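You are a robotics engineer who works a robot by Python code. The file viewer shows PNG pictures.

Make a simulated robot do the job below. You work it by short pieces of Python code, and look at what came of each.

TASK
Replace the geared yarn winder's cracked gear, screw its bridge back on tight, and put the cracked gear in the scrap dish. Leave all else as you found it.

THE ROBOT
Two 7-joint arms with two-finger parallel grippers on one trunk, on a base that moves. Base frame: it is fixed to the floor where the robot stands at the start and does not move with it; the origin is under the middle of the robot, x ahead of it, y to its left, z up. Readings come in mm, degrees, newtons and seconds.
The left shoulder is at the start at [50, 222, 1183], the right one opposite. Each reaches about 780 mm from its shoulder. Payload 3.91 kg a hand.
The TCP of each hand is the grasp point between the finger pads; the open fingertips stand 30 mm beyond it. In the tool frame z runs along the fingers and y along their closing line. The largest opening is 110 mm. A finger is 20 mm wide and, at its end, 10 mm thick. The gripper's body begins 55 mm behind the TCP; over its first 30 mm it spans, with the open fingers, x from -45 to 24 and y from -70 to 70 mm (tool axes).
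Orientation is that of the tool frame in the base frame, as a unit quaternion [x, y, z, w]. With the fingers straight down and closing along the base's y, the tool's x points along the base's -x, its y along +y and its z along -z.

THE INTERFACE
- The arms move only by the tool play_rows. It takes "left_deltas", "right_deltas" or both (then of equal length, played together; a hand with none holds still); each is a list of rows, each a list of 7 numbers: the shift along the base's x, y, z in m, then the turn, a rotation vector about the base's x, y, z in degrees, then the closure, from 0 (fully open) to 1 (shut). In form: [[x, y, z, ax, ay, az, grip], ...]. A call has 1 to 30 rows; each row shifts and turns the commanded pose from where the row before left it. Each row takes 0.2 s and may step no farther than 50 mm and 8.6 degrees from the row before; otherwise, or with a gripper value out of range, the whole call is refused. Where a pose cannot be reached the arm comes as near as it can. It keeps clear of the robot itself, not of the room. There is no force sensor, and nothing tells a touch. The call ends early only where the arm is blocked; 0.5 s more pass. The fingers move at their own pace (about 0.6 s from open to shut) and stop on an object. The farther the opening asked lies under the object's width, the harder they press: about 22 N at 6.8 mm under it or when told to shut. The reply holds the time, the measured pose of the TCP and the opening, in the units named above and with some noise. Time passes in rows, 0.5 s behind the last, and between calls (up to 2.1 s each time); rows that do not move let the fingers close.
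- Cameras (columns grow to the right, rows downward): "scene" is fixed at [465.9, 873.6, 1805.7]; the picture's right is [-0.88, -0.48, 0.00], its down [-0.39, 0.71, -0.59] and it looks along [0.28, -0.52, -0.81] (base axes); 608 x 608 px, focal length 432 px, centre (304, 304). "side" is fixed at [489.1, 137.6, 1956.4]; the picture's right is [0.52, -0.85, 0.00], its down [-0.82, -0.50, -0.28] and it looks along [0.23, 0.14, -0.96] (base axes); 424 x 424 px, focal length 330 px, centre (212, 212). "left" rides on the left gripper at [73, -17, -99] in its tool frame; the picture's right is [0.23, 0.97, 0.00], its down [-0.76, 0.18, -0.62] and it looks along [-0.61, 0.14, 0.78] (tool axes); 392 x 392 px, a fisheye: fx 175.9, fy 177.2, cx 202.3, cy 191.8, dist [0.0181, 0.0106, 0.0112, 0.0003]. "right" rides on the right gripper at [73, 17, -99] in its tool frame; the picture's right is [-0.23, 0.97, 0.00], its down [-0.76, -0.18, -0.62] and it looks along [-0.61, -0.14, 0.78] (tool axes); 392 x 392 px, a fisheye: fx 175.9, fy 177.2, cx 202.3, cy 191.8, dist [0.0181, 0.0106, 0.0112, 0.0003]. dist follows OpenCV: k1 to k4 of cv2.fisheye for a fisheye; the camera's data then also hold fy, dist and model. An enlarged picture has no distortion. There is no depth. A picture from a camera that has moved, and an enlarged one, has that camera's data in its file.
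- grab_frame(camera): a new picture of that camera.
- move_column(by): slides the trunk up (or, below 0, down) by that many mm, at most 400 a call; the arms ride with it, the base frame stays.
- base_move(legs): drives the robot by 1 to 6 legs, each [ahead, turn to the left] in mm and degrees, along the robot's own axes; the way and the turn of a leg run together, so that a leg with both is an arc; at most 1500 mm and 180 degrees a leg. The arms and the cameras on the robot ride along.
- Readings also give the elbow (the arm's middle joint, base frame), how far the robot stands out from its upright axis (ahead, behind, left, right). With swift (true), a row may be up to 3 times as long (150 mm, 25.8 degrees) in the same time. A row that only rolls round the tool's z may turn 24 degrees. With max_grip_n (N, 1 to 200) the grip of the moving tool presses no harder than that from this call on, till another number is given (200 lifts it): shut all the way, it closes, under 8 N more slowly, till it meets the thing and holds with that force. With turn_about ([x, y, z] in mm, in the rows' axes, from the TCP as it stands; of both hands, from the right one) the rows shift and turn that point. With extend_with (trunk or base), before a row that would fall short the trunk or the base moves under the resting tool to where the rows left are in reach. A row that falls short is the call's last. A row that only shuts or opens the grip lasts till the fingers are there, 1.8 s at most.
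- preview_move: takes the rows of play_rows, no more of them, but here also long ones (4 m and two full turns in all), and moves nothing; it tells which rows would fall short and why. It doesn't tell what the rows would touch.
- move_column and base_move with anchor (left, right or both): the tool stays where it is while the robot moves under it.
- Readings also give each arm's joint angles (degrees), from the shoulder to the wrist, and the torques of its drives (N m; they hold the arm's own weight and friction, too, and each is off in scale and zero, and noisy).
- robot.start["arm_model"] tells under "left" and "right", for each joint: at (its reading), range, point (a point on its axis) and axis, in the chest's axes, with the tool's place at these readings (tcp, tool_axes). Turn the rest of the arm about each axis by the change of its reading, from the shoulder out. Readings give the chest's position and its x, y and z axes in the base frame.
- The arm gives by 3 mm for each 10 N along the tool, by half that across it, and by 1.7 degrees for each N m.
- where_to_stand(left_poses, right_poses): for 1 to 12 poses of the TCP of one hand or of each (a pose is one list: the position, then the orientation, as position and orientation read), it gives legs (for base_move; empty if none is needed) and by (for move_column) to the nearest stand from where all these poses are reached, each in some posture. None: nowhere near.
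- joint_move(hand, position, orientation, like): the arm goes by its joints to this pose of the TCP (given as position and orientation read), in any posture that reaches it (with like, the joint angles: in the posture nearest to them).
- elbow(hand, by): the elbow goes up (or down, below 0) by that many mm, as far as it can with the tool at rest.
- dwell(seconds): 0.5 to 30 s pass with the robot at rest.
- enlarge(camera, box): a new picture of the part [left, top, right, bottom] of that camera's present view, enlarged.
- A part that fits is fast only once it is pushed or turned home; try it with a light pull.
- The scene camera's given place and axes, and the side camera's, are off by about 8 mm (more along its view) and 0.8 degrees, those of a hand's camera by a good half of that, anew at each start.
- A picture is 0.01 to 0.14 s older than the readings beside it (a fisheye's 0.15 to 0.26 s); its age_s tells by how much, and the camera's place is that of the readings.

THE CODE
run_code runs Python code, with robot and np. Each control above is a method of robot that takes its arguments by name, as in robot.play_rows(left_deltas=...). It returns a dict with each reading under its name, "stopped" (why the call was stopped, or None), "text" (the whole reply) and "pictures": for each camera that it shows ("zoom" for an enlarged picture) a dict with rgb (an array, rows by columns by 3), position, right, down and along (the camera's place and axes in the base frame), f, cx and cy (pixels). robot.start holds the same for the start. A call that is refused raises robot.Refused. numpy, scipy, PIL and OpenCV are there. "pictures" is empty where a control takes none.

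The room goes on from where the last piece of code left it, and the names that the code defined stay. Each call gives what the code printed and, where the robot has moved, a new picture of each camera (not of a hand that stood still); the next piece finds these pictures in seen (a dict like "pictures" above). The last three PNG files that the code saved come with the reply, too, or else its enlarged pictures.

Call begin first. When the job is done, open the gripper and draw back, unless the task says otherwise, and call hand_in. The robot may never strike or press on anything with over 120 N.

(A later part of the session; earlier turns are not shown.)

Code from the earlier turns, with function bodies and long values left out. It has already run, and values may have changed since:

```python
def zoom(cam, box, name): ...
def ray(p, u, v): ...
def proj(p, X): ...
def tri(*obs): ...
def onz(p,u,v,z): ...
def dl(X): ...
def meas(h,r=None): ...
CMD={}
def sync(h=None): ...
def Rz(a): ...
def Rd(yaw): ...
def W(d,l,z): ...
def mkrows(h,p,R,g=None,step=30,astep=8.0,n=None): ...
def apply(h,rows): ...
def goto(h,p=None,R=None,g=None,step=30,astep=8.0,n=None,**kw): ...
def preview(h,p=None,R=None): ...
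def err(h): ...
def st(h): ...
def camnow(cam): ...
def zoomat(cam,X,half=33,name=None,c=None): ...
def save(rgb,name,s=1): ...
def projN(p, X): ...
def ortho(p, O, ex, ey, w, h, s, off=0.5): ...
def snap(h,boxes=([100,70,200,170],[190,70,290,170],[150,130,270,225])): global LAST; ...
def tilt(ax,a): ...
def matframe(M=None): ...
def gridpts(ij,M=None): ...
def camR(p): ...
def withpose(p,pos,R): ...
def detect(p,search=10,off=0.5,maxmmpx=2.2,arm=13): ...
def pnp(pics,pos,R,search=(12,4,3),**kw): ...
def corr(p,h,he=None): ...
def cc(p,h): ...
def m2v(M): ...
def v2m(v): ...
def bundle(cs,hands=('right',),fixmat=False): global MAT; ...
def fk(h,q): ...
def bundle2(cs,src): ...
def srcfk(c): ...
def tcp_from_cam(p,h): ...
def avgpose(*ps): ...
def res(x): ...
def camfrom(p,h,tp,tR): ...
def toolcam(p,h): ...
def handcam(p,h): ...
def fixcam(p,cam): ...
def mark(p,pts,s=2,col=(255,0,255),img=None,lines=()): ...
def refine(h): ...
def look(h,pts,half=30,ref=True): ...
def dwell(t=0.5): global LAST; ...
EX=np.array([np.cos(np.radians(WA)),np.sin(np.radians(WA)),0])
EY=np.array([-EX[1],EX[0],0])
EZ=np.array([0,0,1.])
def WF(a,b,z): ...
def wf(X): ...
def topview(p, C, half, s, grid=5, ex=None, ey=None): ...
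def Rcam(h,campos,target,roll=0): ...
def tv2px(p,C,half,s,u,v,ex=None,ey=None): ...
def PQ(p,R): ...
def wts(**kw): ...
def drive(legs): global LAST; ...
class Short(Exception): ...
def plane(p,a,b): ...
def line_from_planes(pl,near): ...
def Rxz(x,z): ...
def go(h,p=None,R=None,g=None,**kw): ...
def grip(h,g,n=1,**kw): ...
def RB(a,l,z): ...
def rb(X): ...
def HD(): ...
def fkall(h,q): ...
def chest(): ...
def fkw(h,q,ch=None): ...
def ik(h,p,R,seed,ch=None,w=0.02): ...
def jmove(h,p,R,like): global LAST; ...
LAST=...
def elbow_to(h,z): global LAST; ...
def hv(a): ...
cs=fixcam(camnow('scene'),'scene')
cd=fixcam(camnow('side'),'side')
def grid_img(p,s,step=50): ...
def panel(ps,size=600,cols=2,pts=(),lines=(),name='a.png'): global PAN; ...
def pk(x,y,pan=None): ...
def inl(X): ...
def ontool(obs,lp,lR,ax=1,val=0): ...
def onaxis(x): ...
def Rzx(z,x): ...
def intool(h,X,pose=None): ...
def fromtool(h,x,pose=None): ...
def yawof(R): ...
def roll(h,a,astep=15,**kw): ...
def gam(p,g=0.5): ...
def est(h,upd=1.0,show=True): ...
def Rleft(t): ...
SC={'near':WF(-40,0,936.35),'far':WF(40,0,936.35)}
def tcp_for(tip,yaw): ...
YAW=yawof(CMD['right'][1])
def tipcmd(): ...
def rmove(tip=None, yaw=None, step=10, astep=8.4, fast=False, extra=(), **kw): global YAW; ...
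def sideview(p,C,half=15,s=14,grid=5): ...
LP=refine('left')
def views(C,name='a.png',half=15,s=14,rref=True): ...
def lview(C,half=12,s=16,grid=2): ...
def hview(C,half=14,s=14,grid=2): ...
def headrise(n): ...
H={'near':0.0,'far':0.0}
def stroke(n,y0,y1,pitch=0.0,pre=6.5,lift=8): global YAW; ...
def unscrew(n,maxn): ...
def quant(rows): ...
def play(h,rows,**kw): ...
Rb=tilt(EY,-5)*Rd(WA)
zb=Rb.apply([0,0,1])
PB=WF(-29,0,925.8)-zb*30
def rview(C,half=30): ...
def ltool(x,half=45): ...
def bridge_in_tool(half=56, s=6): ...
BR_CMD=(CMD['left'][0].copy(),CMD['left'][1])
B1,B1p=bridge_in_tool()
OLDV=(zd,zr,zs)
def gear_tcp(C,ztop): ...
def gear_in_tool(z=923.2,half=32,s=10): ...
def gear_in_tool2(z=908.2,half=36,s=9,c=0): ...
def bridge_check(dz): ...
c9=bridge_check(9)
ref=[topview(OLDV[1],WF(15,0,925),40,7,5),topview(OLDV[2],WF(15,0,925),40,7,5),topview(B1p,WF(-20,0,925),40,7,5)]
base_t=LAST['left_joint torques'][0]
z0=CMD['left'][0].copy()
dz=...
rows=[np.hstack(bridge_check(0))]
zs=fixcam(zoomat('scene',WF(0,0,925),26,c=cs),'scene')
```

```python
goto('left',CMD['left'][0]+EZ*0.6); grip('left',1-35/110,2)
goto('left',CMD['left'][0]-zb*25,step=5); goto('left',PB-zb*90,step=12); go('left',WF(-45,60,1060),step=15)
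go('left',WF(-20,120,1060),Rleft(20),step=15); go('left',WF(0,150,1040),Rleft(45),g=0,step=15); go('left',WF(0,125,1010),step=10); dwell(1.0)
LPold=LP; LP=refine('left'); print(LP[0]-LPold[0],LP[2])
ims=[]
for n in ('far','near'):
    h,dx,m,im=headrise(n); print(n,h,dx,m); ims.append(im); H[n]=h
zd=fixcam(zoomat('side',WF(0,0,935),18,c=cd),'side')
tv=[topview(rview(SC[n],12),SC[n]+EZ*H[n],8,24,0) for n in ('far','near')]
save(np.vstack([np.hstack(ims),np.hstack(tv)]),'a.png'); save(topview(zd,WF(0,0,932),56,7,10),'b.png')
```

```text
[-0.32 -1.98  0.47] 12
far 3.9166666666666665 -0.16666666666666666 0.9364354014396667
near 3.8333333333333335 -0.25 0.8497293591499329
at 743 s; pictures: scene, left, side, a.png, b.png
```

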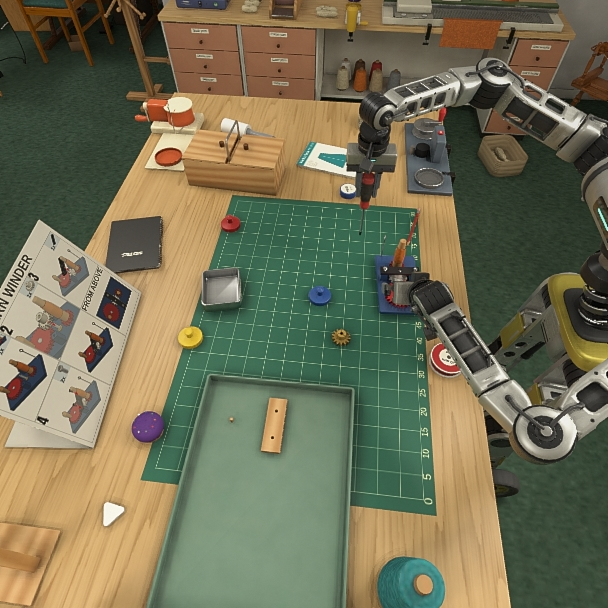

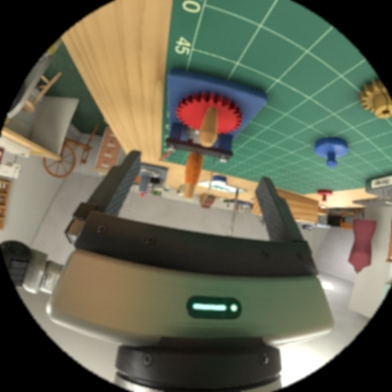

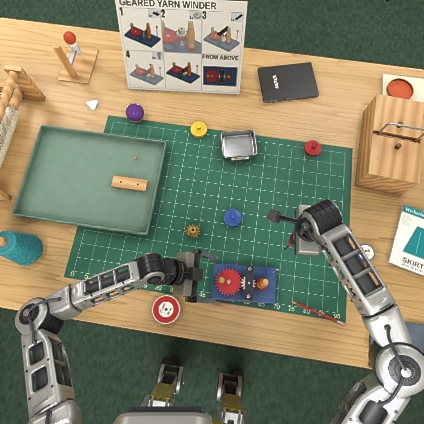

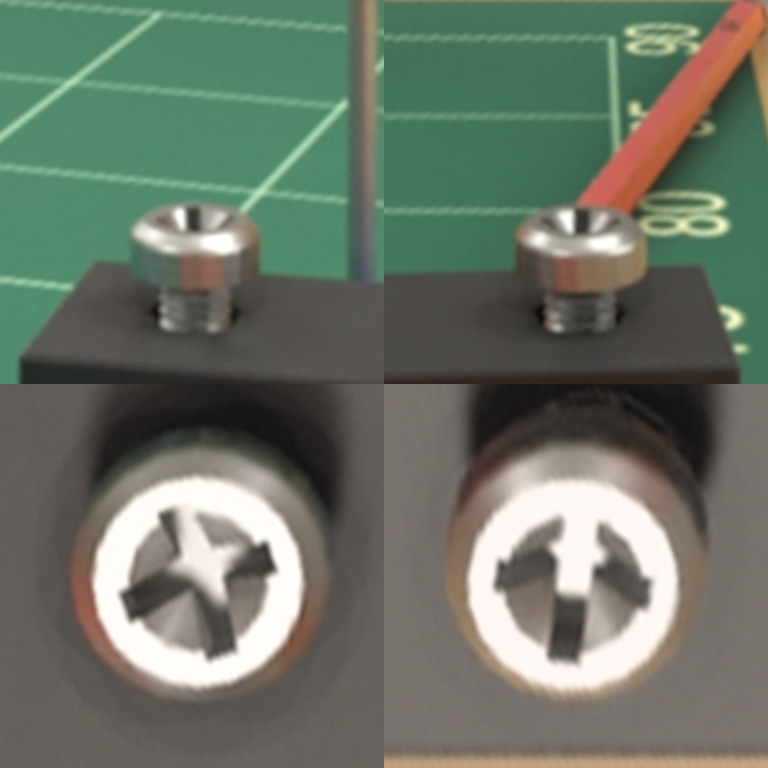

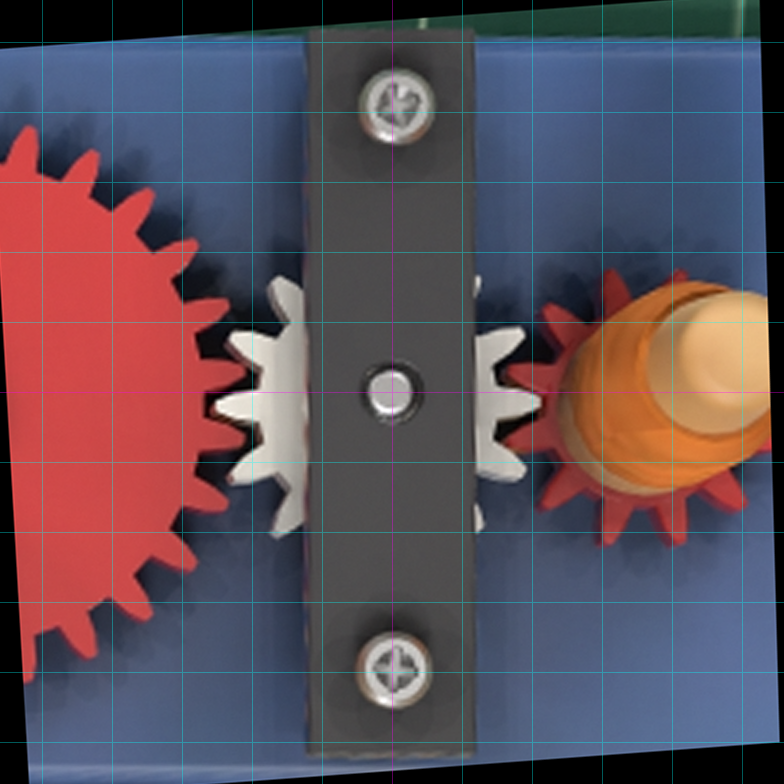

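```python
Y0={'far':45.0,'near':18.7}
TOFF=0.0*EX+np.array([0,0,-0.6])
rmove(WF(105,-10,975),0,step=15); rmove(SC['far']+EZ*35,Y0['far'],step=12); rmove(SC['far']+EZ*(H['far']+5)-TOFF,step=5); dwell(1.0); st('right')
v1=views(SC['far']+EZ*H['far'])
```

```text
right pos [ 641.8  100.9 1114.7] dl [ 632.86 -146.87 1114.7 ] err [-1.45  0.15 -0.37] [ 0.    0.   -0.33] open 29.1 q [104.5, 27.7, -97.6, 86.8, -77.1, 89.9, -143.4] tq [13.56, -0.16, 6.64, -0.64, 0.08, 0.07, 0.17]
at 750 s; pictures: scene, right, side, a.png
```

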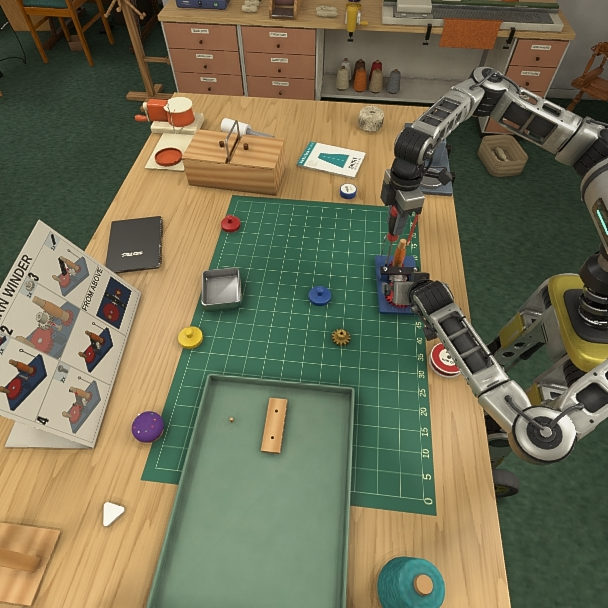

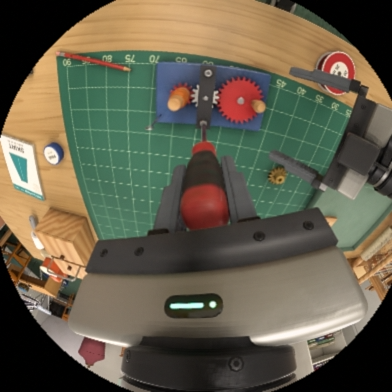

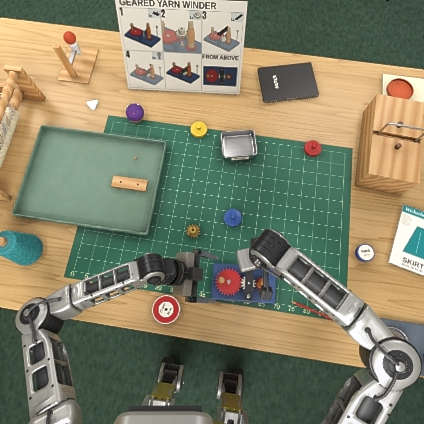

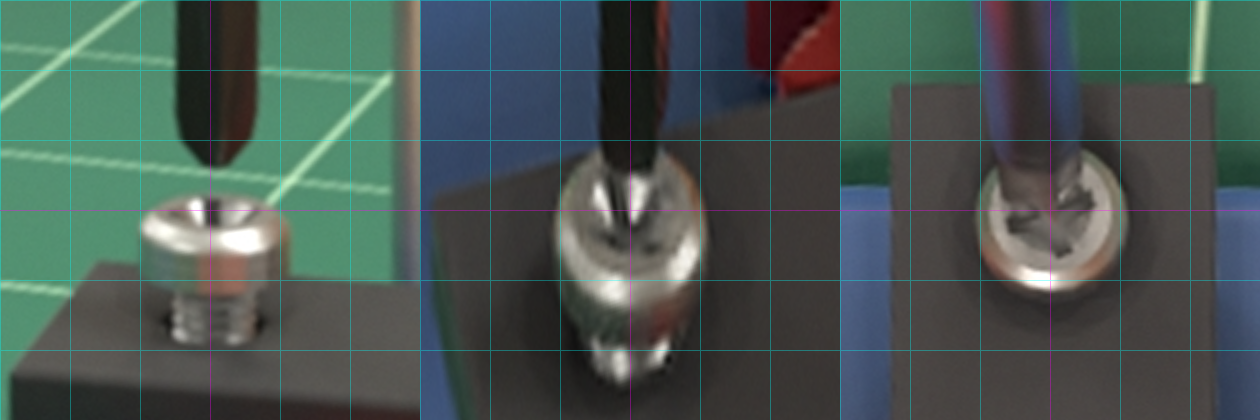

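```python
TOFF=0.5*EY+np.array([0,0,-1.4])
TURN={'far':0.,'near':0.}
def screwin(n,k,pre=6.0):
    outs=[]
    for i in range(k):
        o=stroke(n,Y0[n],Y0[n]-270,pitch=1.0,pre=pre); outs.append(o); d=o[0]-H[n]; H[n]=o[0]
        if o[1]<0.55 or d<-1.1: print('stop',d); break
    save(np.vstack([np.hstack([o[2] for o in outs]),np.hstack([o[3] for o in outs])]),'a.png')
screwin('far',2); st('right')
```

```text
far turn -270 rise 3.08 dx -0.17 match 0.93 | ez 3.0 3.1 t1 10.5 10.33 t7 0.18 q7 120.2
far turn -540 rise 2.42 dx -0.17 match 0.94 | ez 2.7 3.0 t1 10.97 10.13 t7 0.17 q7 121.3
right pos [ 643.    99.3 1116.5] dl [ 633.38 -148.8  1116.5 ] err [-0.45 -1.45 -0.77] [ 0.15  0.06 -0.28] open 29.1 q [119.4, 23.3, -119.5, 86.8, -61.4, 76.4, 121.3] tq [13.0, -0.07, 5.58, -1.42, 0.04, 0.09, 0.17]
at 781 s; pictures: scene, right, side, a.png
```

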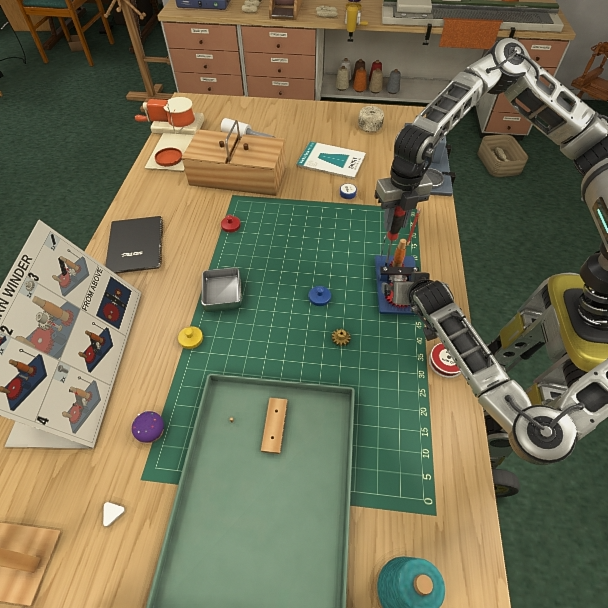

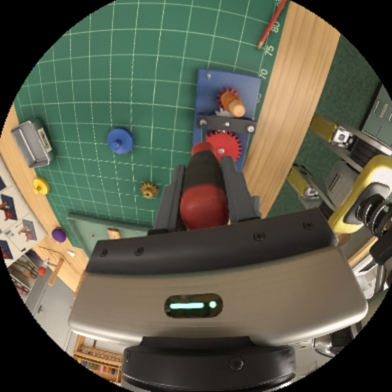

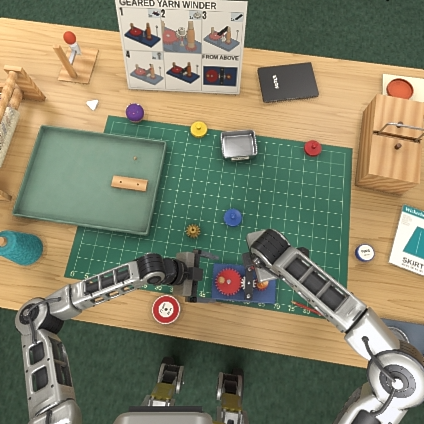

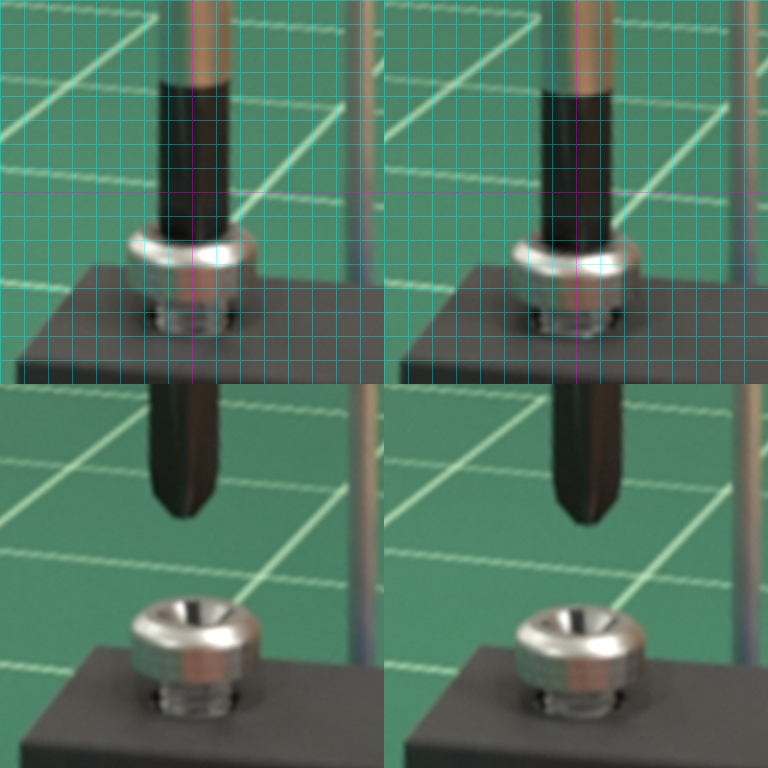

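```python
screwin('far',2)
rmove(SC['far']+EZ*25-TOFF); rmove(SC['near']+EZ*25-TOFF,-100,step=10); rmove(SC['near']+EZ*(H['near']+9)-TOFF,Y0['near']); rmove(SC['near']+EZ*(H['near']+5)-TOFF,step=3); dwell(1.0); st('right')
v1=views(SC['near']+EZ*H['near'],name='b.png')
```

```text
far turn -810 rise 1.67 dx -0.17 match 0.93 | ez 2.4 3.1 t1 10.48 10.7 t7 0.22 q7 122.2
far turn -1080 rise 0.92 dx -0.17 match 0.93 | ez 2.6 3.4 t1 10.38 10.6 t7 0.18 q7 123.1
right pos [ 571.9   64.7 1116. ] dl [ 554.49 -154.25 1116.  ] err [-0.15  0.75  0.23] [ 0.11  0.02 -0.28] open 29.1 q [102.7, 36.1, -92.2, 108.1, -78.5, 91.8, -103.5] tq [11.58, -0.44, 6.28, -0.2, 0.08, 0.07, 0.14]
at 829 s; pictures: scene, right, side, a.png, b.png
```

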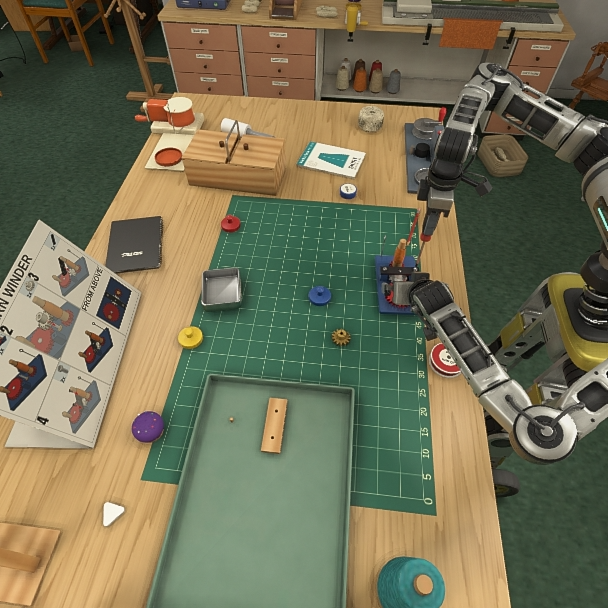

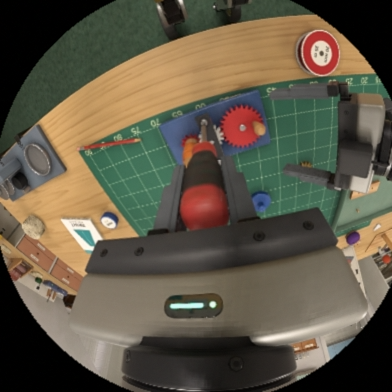

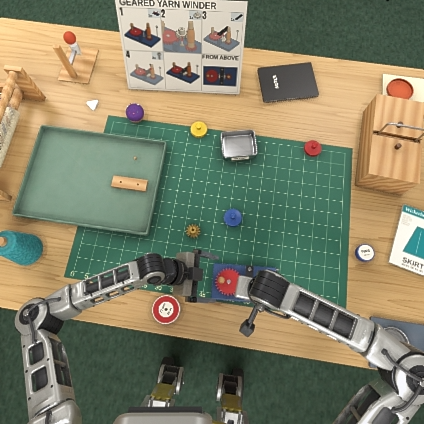

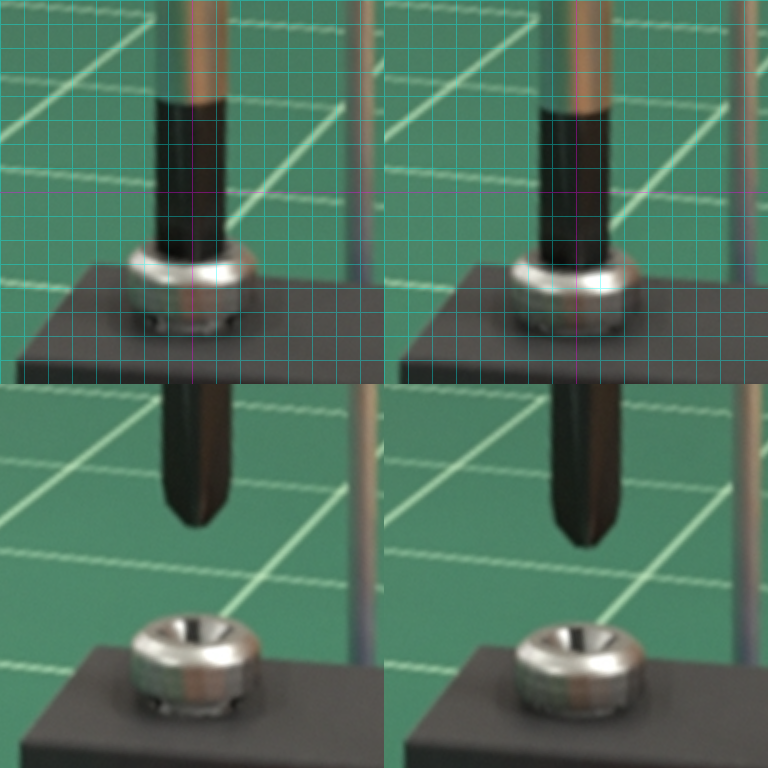

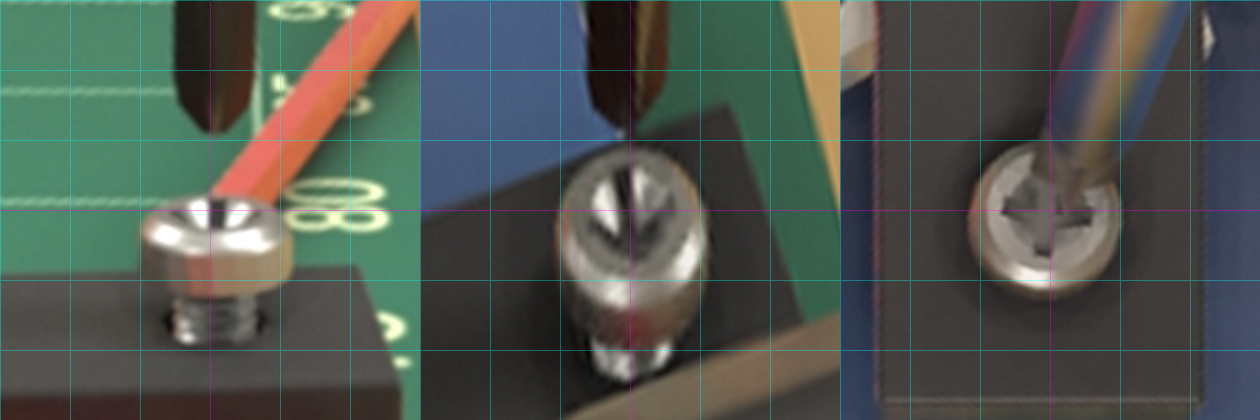

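```python
TOFF=0.1*EY+np.array([0,0,-0.8])
screwin('near',4); st('right')
```

```text
near turn -270 rise 3.08 dx -0.25 match 0.82 | ez 3.6 3.8 t1 8.89 9.16 t7 0.16 q7 162.2
near turn -540 rise 2.25 dx -0.33 match 0.82 | ez 2.7 2.7 t1 8.89 8.93 t7 0.17 q7 163.4
near turn -810 rise 1.5 dx -0.25 match 0.83 | ez 4.9 3.5 t1 8.68 9.5 t7 0.18 q7 164.2
near turn -1080 rise 0.75 dx -0.25 match 0.83 | ez 3.3 4.3 t1 8.08 9.01 t7 0.21 q7 164.8
right pos [ 569.8   65.3 1114. ] dl [ 552.77 -152.91 1114.  ] err [-2.25  0.65 -1.07] [ 0.16  0.03 -0.31] open 29.1 q [112.1, 35.1, -103.4, 108.3, -73.1, 84.1, 164.8] tq [11.05, -0.89, 6.4, -0.69, 0.07, 0.09, 0.19]
at 899 s; pictures: scene, right, side, a.png
```

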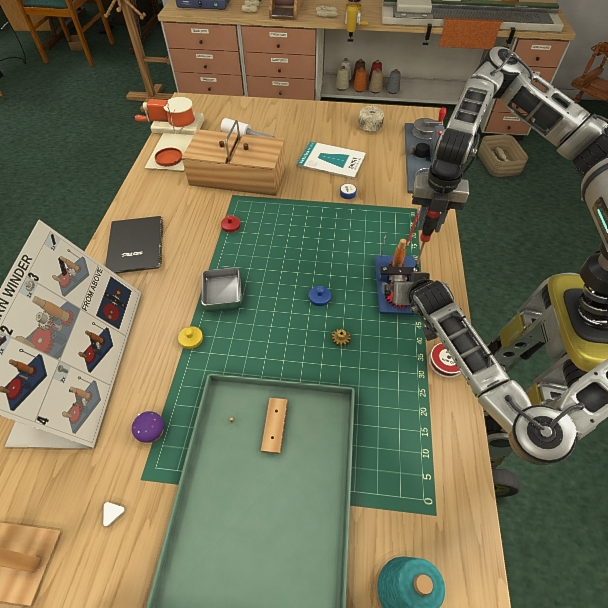

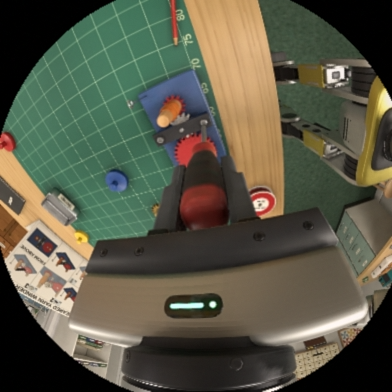

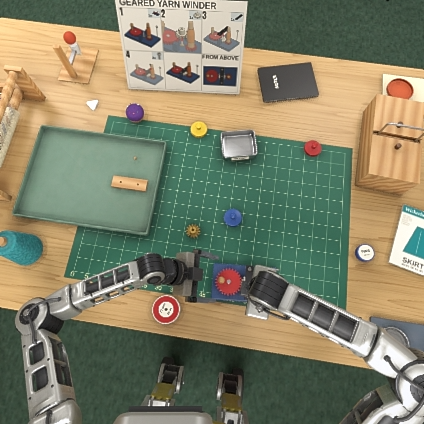

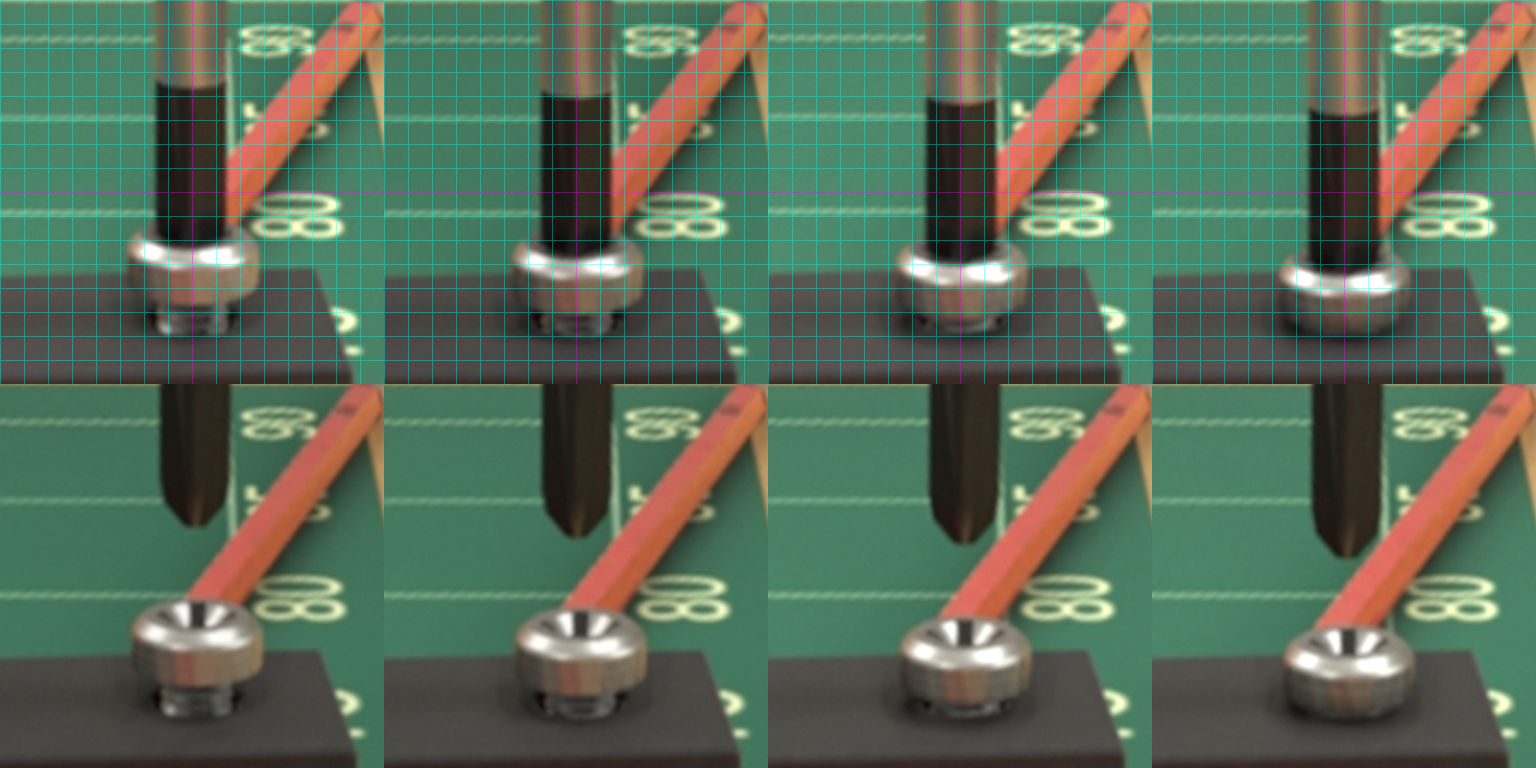

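```python
o=stroke('near',Y0['near'],Y0['near']-180,pitch=1.0,pre=6.0); H['near']=o[0]
def t7(n=2):
    v=[]
    for i in range(n): dwell(); v.append(LAST['right_joint torques'][6])
    return float(np.mean(v))
def handle_pic():
    c=toolcam(camnow('right'),'right'); return toolcam(zoomat('right',[0,0,20],55,c=c),'right')
HP0=handle_pic()
def engage(n,yaw,pre=7.5):
    top=SC[n]+EZ*H[n]-TOFF
    rmove(top+EZ*8,yaw); rmove(top+EZ*2,step=6); rmove(top-EZ*pre,step=2,tol=9)
def creep(n,total,step,lim,base):
    log=[]; done=0
    while done<total:
        rmove(None,YAW-step,tol=10,atol=4); done+=step; TURN[n]-=step
        t=t7(); e=err('right'); log.append((done,t))
        print(round(YAW,1),'turn',round(TURN[n]),'dT',round(t-base,2),'ez',round(e[0][2],1),'eyaw',round(e[1][2],2),'t1',LAST['right_joint torques'][0],'open',LAST['right_opening'])
        if abs(t-base)>lim: break
    return log
engage('near',Y0['near']); TB=t7(4); print('base',TB)
rmove(None,YAW-60,tol=10); TURN['near']-=60
log=creep('near',190,8,0.12,TB)
save(np.hstack([lview(SC['near']+EZ*6,16,12,2),HP0['rgb'][:384,:384],handle_pic()['rgb'][:384,:384]]),'a.png')
```

```text
near turn -1260 rise 0.25 dx -0.33 match 0.83 | ez 3.3 3.6 t1 8.53 8.63 t7 0.16 q7 76.1
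base 0.19000000000000003
-49.3 turn -1328 dT 0.0 ez 4.9 eyaw -0.24 t1 7.95 open 29.1
-57.3 turn -1336 dT 0.01 ez 4.9 eyaw 0.07 t1 7.92 open 29.1
-65.3 turn -1344 dT -0.01 ez 4.9 eyaw -0.05 t1 8.16 open 29.1
-73.3 turn -1352 dT -0.01 ez 4.9 eyaw -0.19 t1 8.54 open 29.1
-81.3 turn -1360 dT -0.0 ez 4.8 eyaw -0.1 t1 8.05 open 29.1
-89.3 turn -1368 dT 0.01 ez 4.8 eyaw 0.11 t1 8.5 open 29.1
-97.3 turn -1376 dT -0.0 ez 5.0 eyaw -0.24 t1 8.31 open 29.1
-105.3 turn -1384 dT -0.02 ez 5.0 eyaw -0.14 t1 8.77 open 29.1
-113.3 turn -1392 dT 0.02 ez 4.4 eyaw -0.11 t1 7.95 open 29.1
-121.3 turn -1400 dT -0.06 ez 4.3 eyaw 0.12 t1 8.12 open 29.1
-129.3 turn -1408 dT -0.01 ez 4.7 eyaw -0.03 t1 8.39 open 29.1
-137.3 turn -1416 dT 0.01 ez 4.7 eyaw -0.14 t1 8.03 open 29.1
-145.3 turn -1424 dT 0.01 ez 4.7 eyaw -0.15 t1 8.75 open 29.1
-153.3 turn -1432 dT -0.02 ez 4.6 eyaw 0.01 t1 8.63 open 29.1
-161.3 turn -1440 dT -0.01 ez 4.6 eyaw 0.17 t1 8.68 open 29.1
-169.3 turn -1448 dT -0.01 ez 5.3 eyaw -0.15 t1 8.64 open 29.1
-177.3 turn -1456 dT -0.03 ez 5.3 eyaw -0.06 t1 8.61 open 29.1
-185.3 turn -1464 dT 0.04 ez 4.5 eyaw -0.32 t1 8.78 open 29.1
-193.3 turn -1472 dT 0.03 ez 4.9 eyaw 0.09 t1 8.72 open 29.1
-201.3 turn -1480 dT 0.06 ez 4.9 eyaw -0.13 t1 8.38 open 29.1
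-209.3 turn -1488 dT 0.04 ez 4.9 eyaw -0.13 t1 8.22 open 29.1
-217.3 turn -1496 dT 0.1 ez 4.9 eyaw -0.15 t1 8.22 open 29.1
-225.3 turn -1504 dT 0.1 ez 3.6 eyaw -0.13 t1 8.17 open 29.1
-233.3 turn -1512 dT 0.1 ez 3.6 eyaw -0.09 t1 8.74 open 29.1
at 964 s; pictures: scene, right, side, a.png
```

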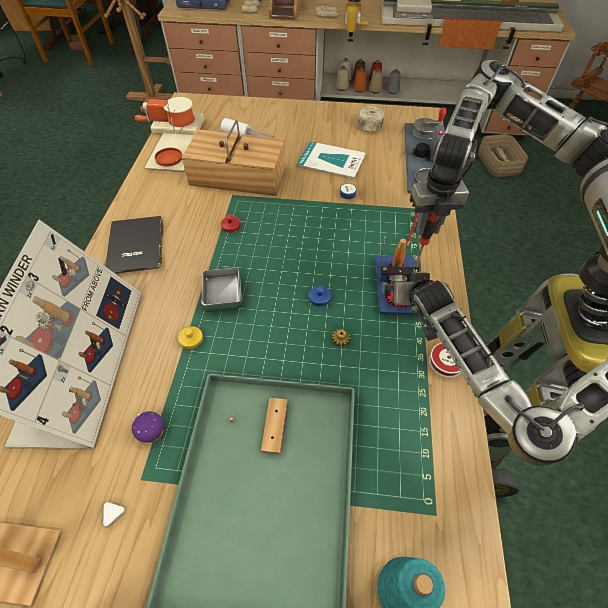

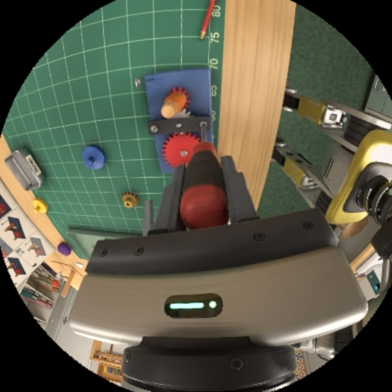

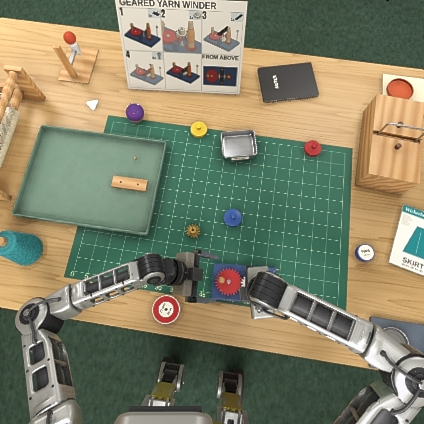

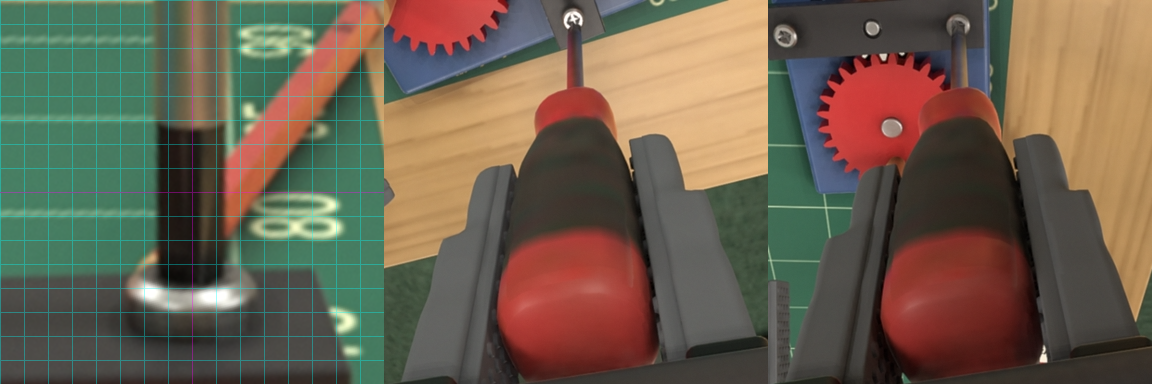

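```python
def lift_out(n):
    top=SC[n]+EZ*H[n]-TOFF
    rmove(top+EZ*1,step=2,tol=9); rmove(top+EZ*8,step=4)
def recess(n):
    rmove(SC[n]+EZ*25-TOFF); dwell()
    zr,t=look('right',[SC[n]],[12],ref=False); im=topview(zr[0],SC[n],8,24,0)
    return im
H['near']=0.0
lift_out('near'); y=YAW; r1=recess('near'); print('expected recess angle',(y+2-27)%90)
engage('near',y+270,pre=8.0); print('base',t7(3))
log=creep('near',96,8,0.3,TB)
save(np.hstack([r1,lview(SC['near']+EZ*6,16,12,2),handle_pic()['rgb'][:384,:384]]),'a.png')
```

```text
expected recess angle 11.700000000000102
base 0.19666666666666668
28.7 turn -1520 dT 0.16 ez 4.2 eyaw 0.01 t1 8.31 open 29.1
20.7 turn -1528 dT 0.16 ez 4.2 eyaw 0.28 t1 8.2 open 29.1
12.7 turn -1536 dT 0.17 ez 4.1 eyaw 0.27 t1 8.18 open 29.1
4.7 turn -1544 dT 0.13 ez 4.8 eyaw 0.11 t1 8.04 open 29.1
-3.3 turn -1552 dT 0.2 ez 4.8 eyaw 0.32 t1 8.22 open 29.1
-11.3 turn -1560 dT 0.27 ez 4.7 eyaw 0.16 t1 8.11 open 29.1
-19.3 turn -1568 dT 0.26 ez 5.7 eyaw 0.41 t1 7.95 open 29.1
-27.3 turn -1576 dT 0.27 ez 5.7 eyaw 0.23 t1 8.05 open 29.1
-35.3 turn -1584 dT 0.33 ez 6.3 eyaw 0.39 t1 7.46 open 29.1
at 993 s; pictures: scene, right, side, a.png
```

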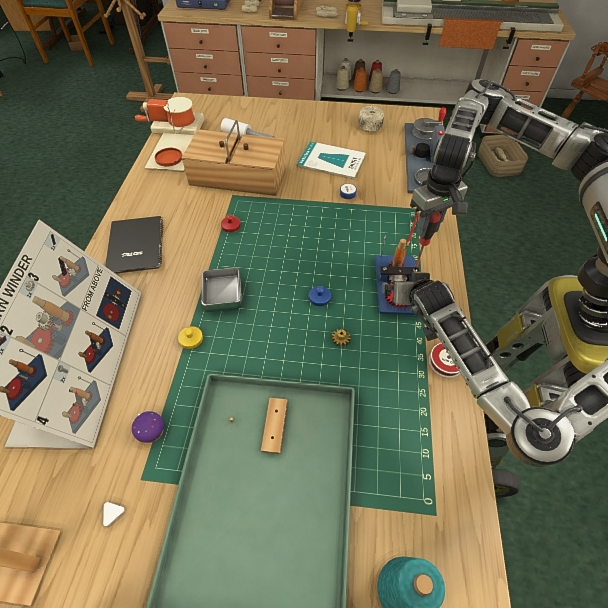

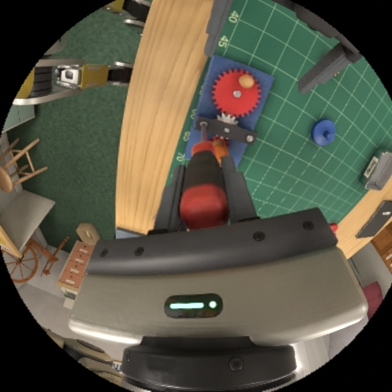

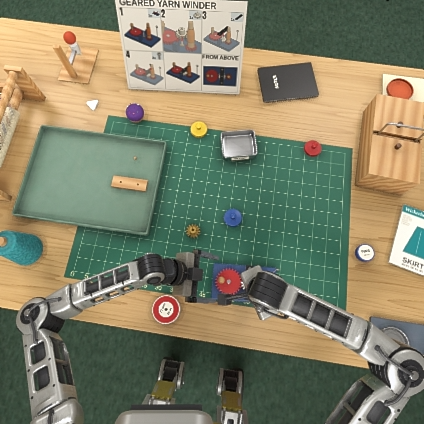

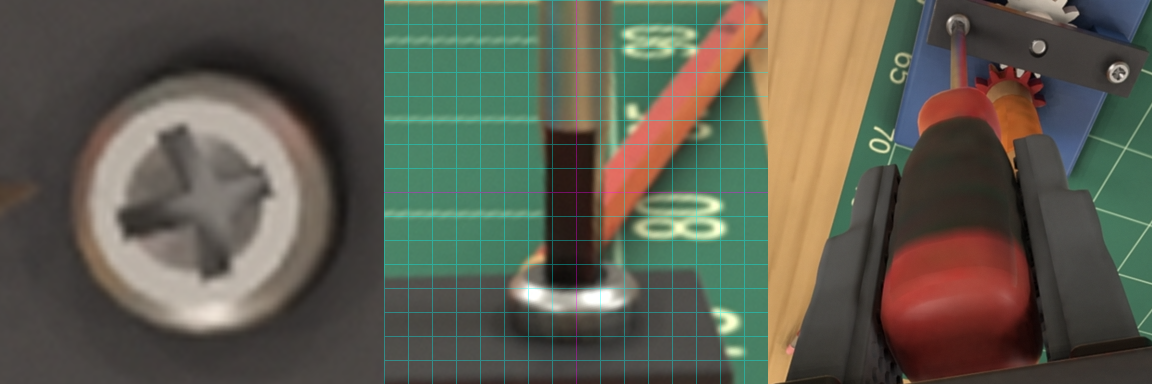

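```python
rmove(tipcmd()-EZ*1.0,tol=11)
def creep2(n,total,step,lim,base):
    done=0; best=0; ims=[]
    while done<total:
        rmove(None,YAW-step,tol=11,atol=4); done+=step; TURN[n]-=step
        t=t7(4)-base; e=err('right'); ims.append(lview(SC[n]+EZ*6,16,12,2))
        print(round(YAW,1),'turn',round(TURN[n]),'dT',round(t,2),'ez',round(e[0][2],1),'eyaw',round(e[1][2],2),'t1',LAST['right_joint torques'][0],'open',LAST['right_opening'])
        if t>lim or t<best-0.08: break
        best=max(best,t)
    return ims
ims=creep2('near',60,6,0.44,TB)
save(np.hstack([ims[0],ims[-1],handle_pic()['rgb'][:384,:384]]),'a.png')
```

```text
-41.3 turn -1590 dT 0.34 ez 6.4 eyaw 0.34 t1 7.54 open 29.1
-47.3 turn -1596 dT 0.28 ez 5.8 eyaw 0.42 t1 7.46 open 29.1
-53.3 turn -1602 dT 0.32 ez 5.4 eyaw 0.58 t1 7.26 open 29.1
-59.3 turn -1608 dT 0.31 ez 5.4 eyaw 0.32 t1 7.28 open 29.3
-65.3 turn -1614 dT 0.37 ez 4.8 eyaw 0.78 t1 7.35 open 29.1
-71.3 turn -1620 dT 0.41 ez 4.8 eyaw 0.26 t1 7.17 open 29.1
-77.3 turn -1626 dT 0.36 ez 4.8 eyaw 0.54 t1 8.01 open 29.1
-83.3 turn -1632 dT 0.38 ez 4.8 eyaw 0.59 t1 7.93 open 29.1
-89.3 turn -1638 dT 0.36 ez 4.8 eyaw 0.43 t1 8.44 open 29.1
-95.3 turn -1644 dT 0.41 ez 4.8 eyaw 0.84 t1 8.02 open 29.1
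at 1020 s; pictures: scene, right, side, a.png
```

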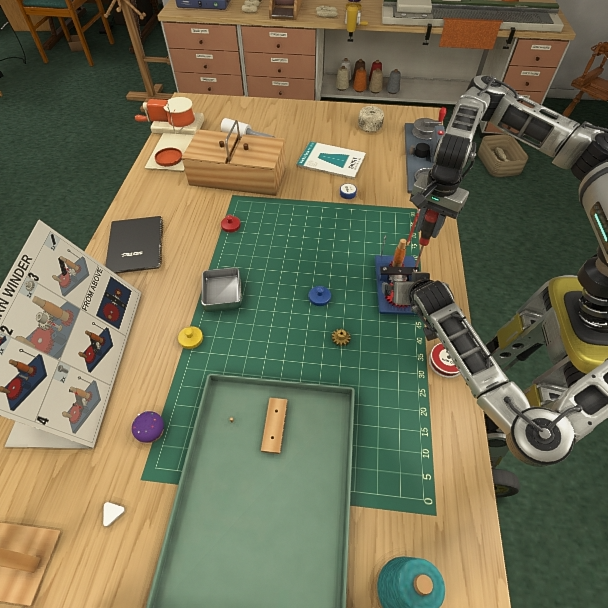

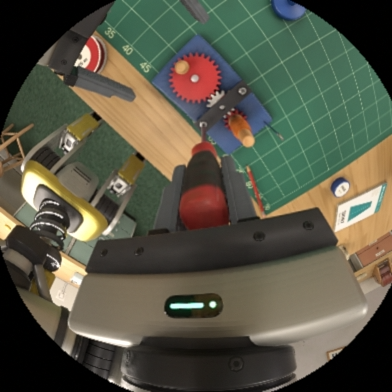

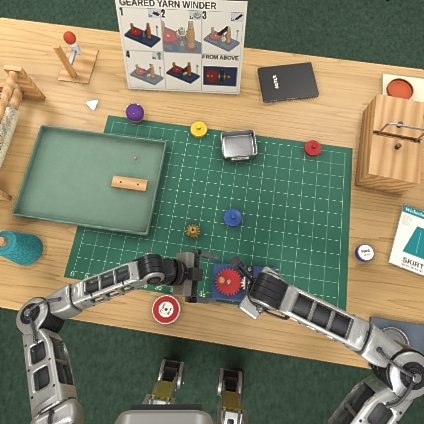

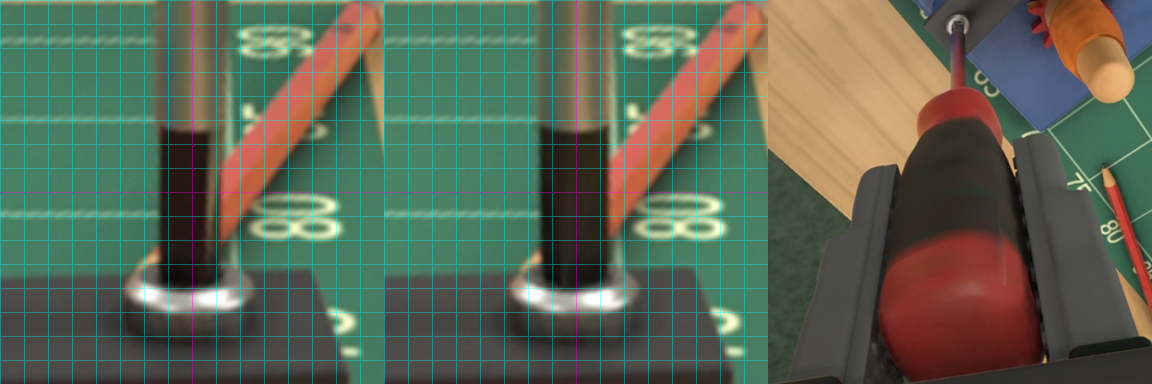

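```python
y=YAW; rmove(None,YAW+2,tol=11); lift_out('near'); r1=recess('near'); print('expected recess angle',(y+2-27)%90)
rmove(SC['near']+EZ*6-TOFF,step=5); dwell(); h,dx,m,im=headrise('near'); print(h,dx,m)
v1=views(SC['near'],name=None)
hp=handle_pic()
c=toolcam(camnow('right'),'right'); tp=toolcam(zoomat('right',[0,0,160],14,c=c),'right')
save(np.vstack([np.hstack([r1,HP0['rgb'][:384,:384],hp['rgb'][:384,:384]]),np.hstack([i[18:402,18:402] for i in v1[4]])]),'a.png')
```

```text
expected recess angle 59.70000000000006
-0.3333333333333333 -0.25 0.8564234375953674
at 1025 s; pictures: scene, right, side, a.png
```

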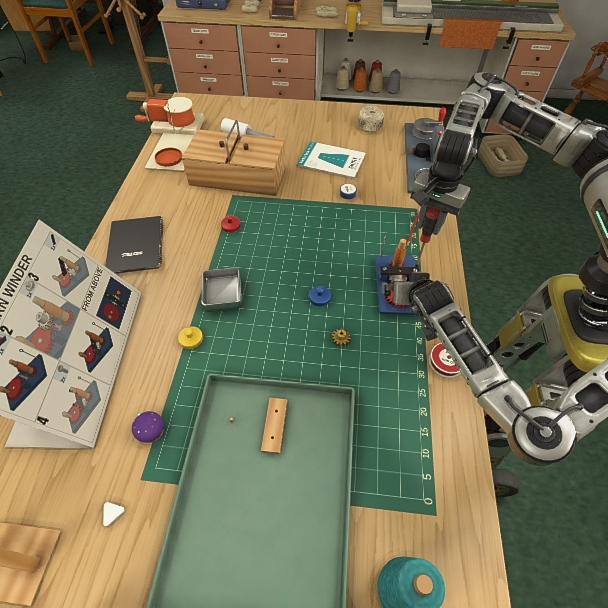

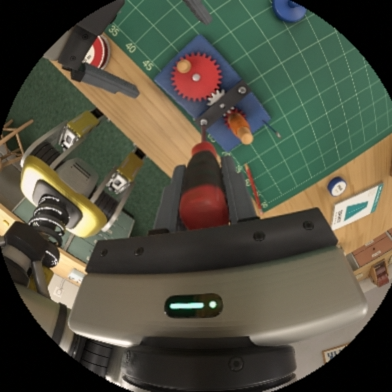

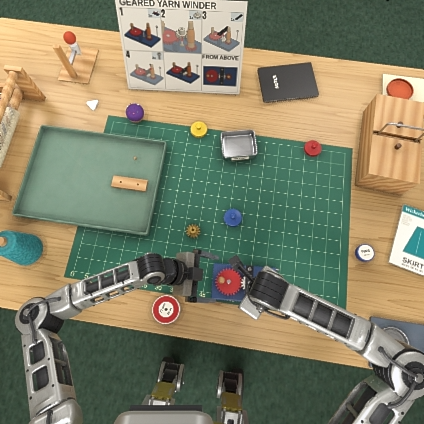

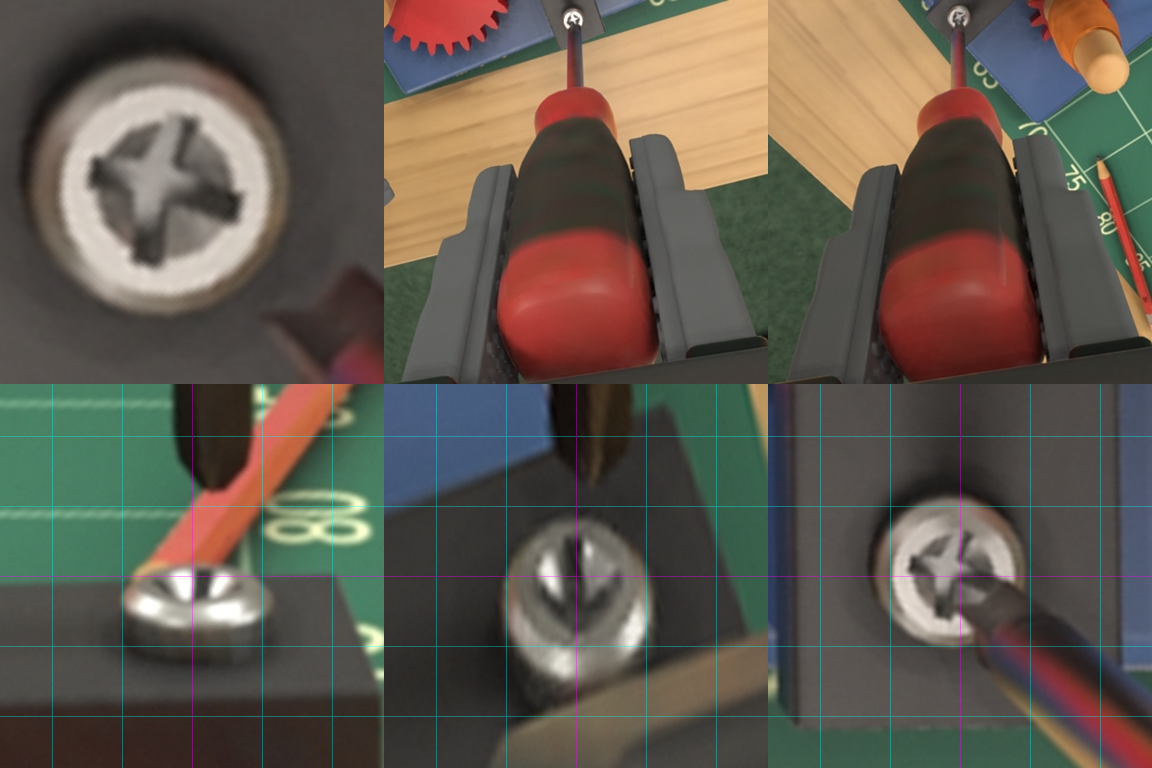

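```python
Y0['far']=38.0
TOFF=0.3*EY+np.array([0,0,-0.8])
rmove(SC['near']+EZ*22-TOFF); rmove(SC['far']+EZ*22-TOFF,Y0['far'],step=10); rmove(SC['far']+EZ*(H['far']+5)-TOFF,step=5); dwell(1.0)
v1=views(SC['far']+EZ*H['far'],name='b.png')
o=stroke('far',Y0['far'],Y0['far']-270,pitch=1.0,pre=6.5); H['far']=o[0]
save(np.hstack([o[2],o[3]]),'a.png')
```

```text
far turn -1350 rise 0.17 dx -0.25 match 0.91 | ez 3.5 2.9 t1 10.27 10.26 t7 0.17 q7 134.2
at 1044 s; pictures: scene, right, side, b.png, a.png
```

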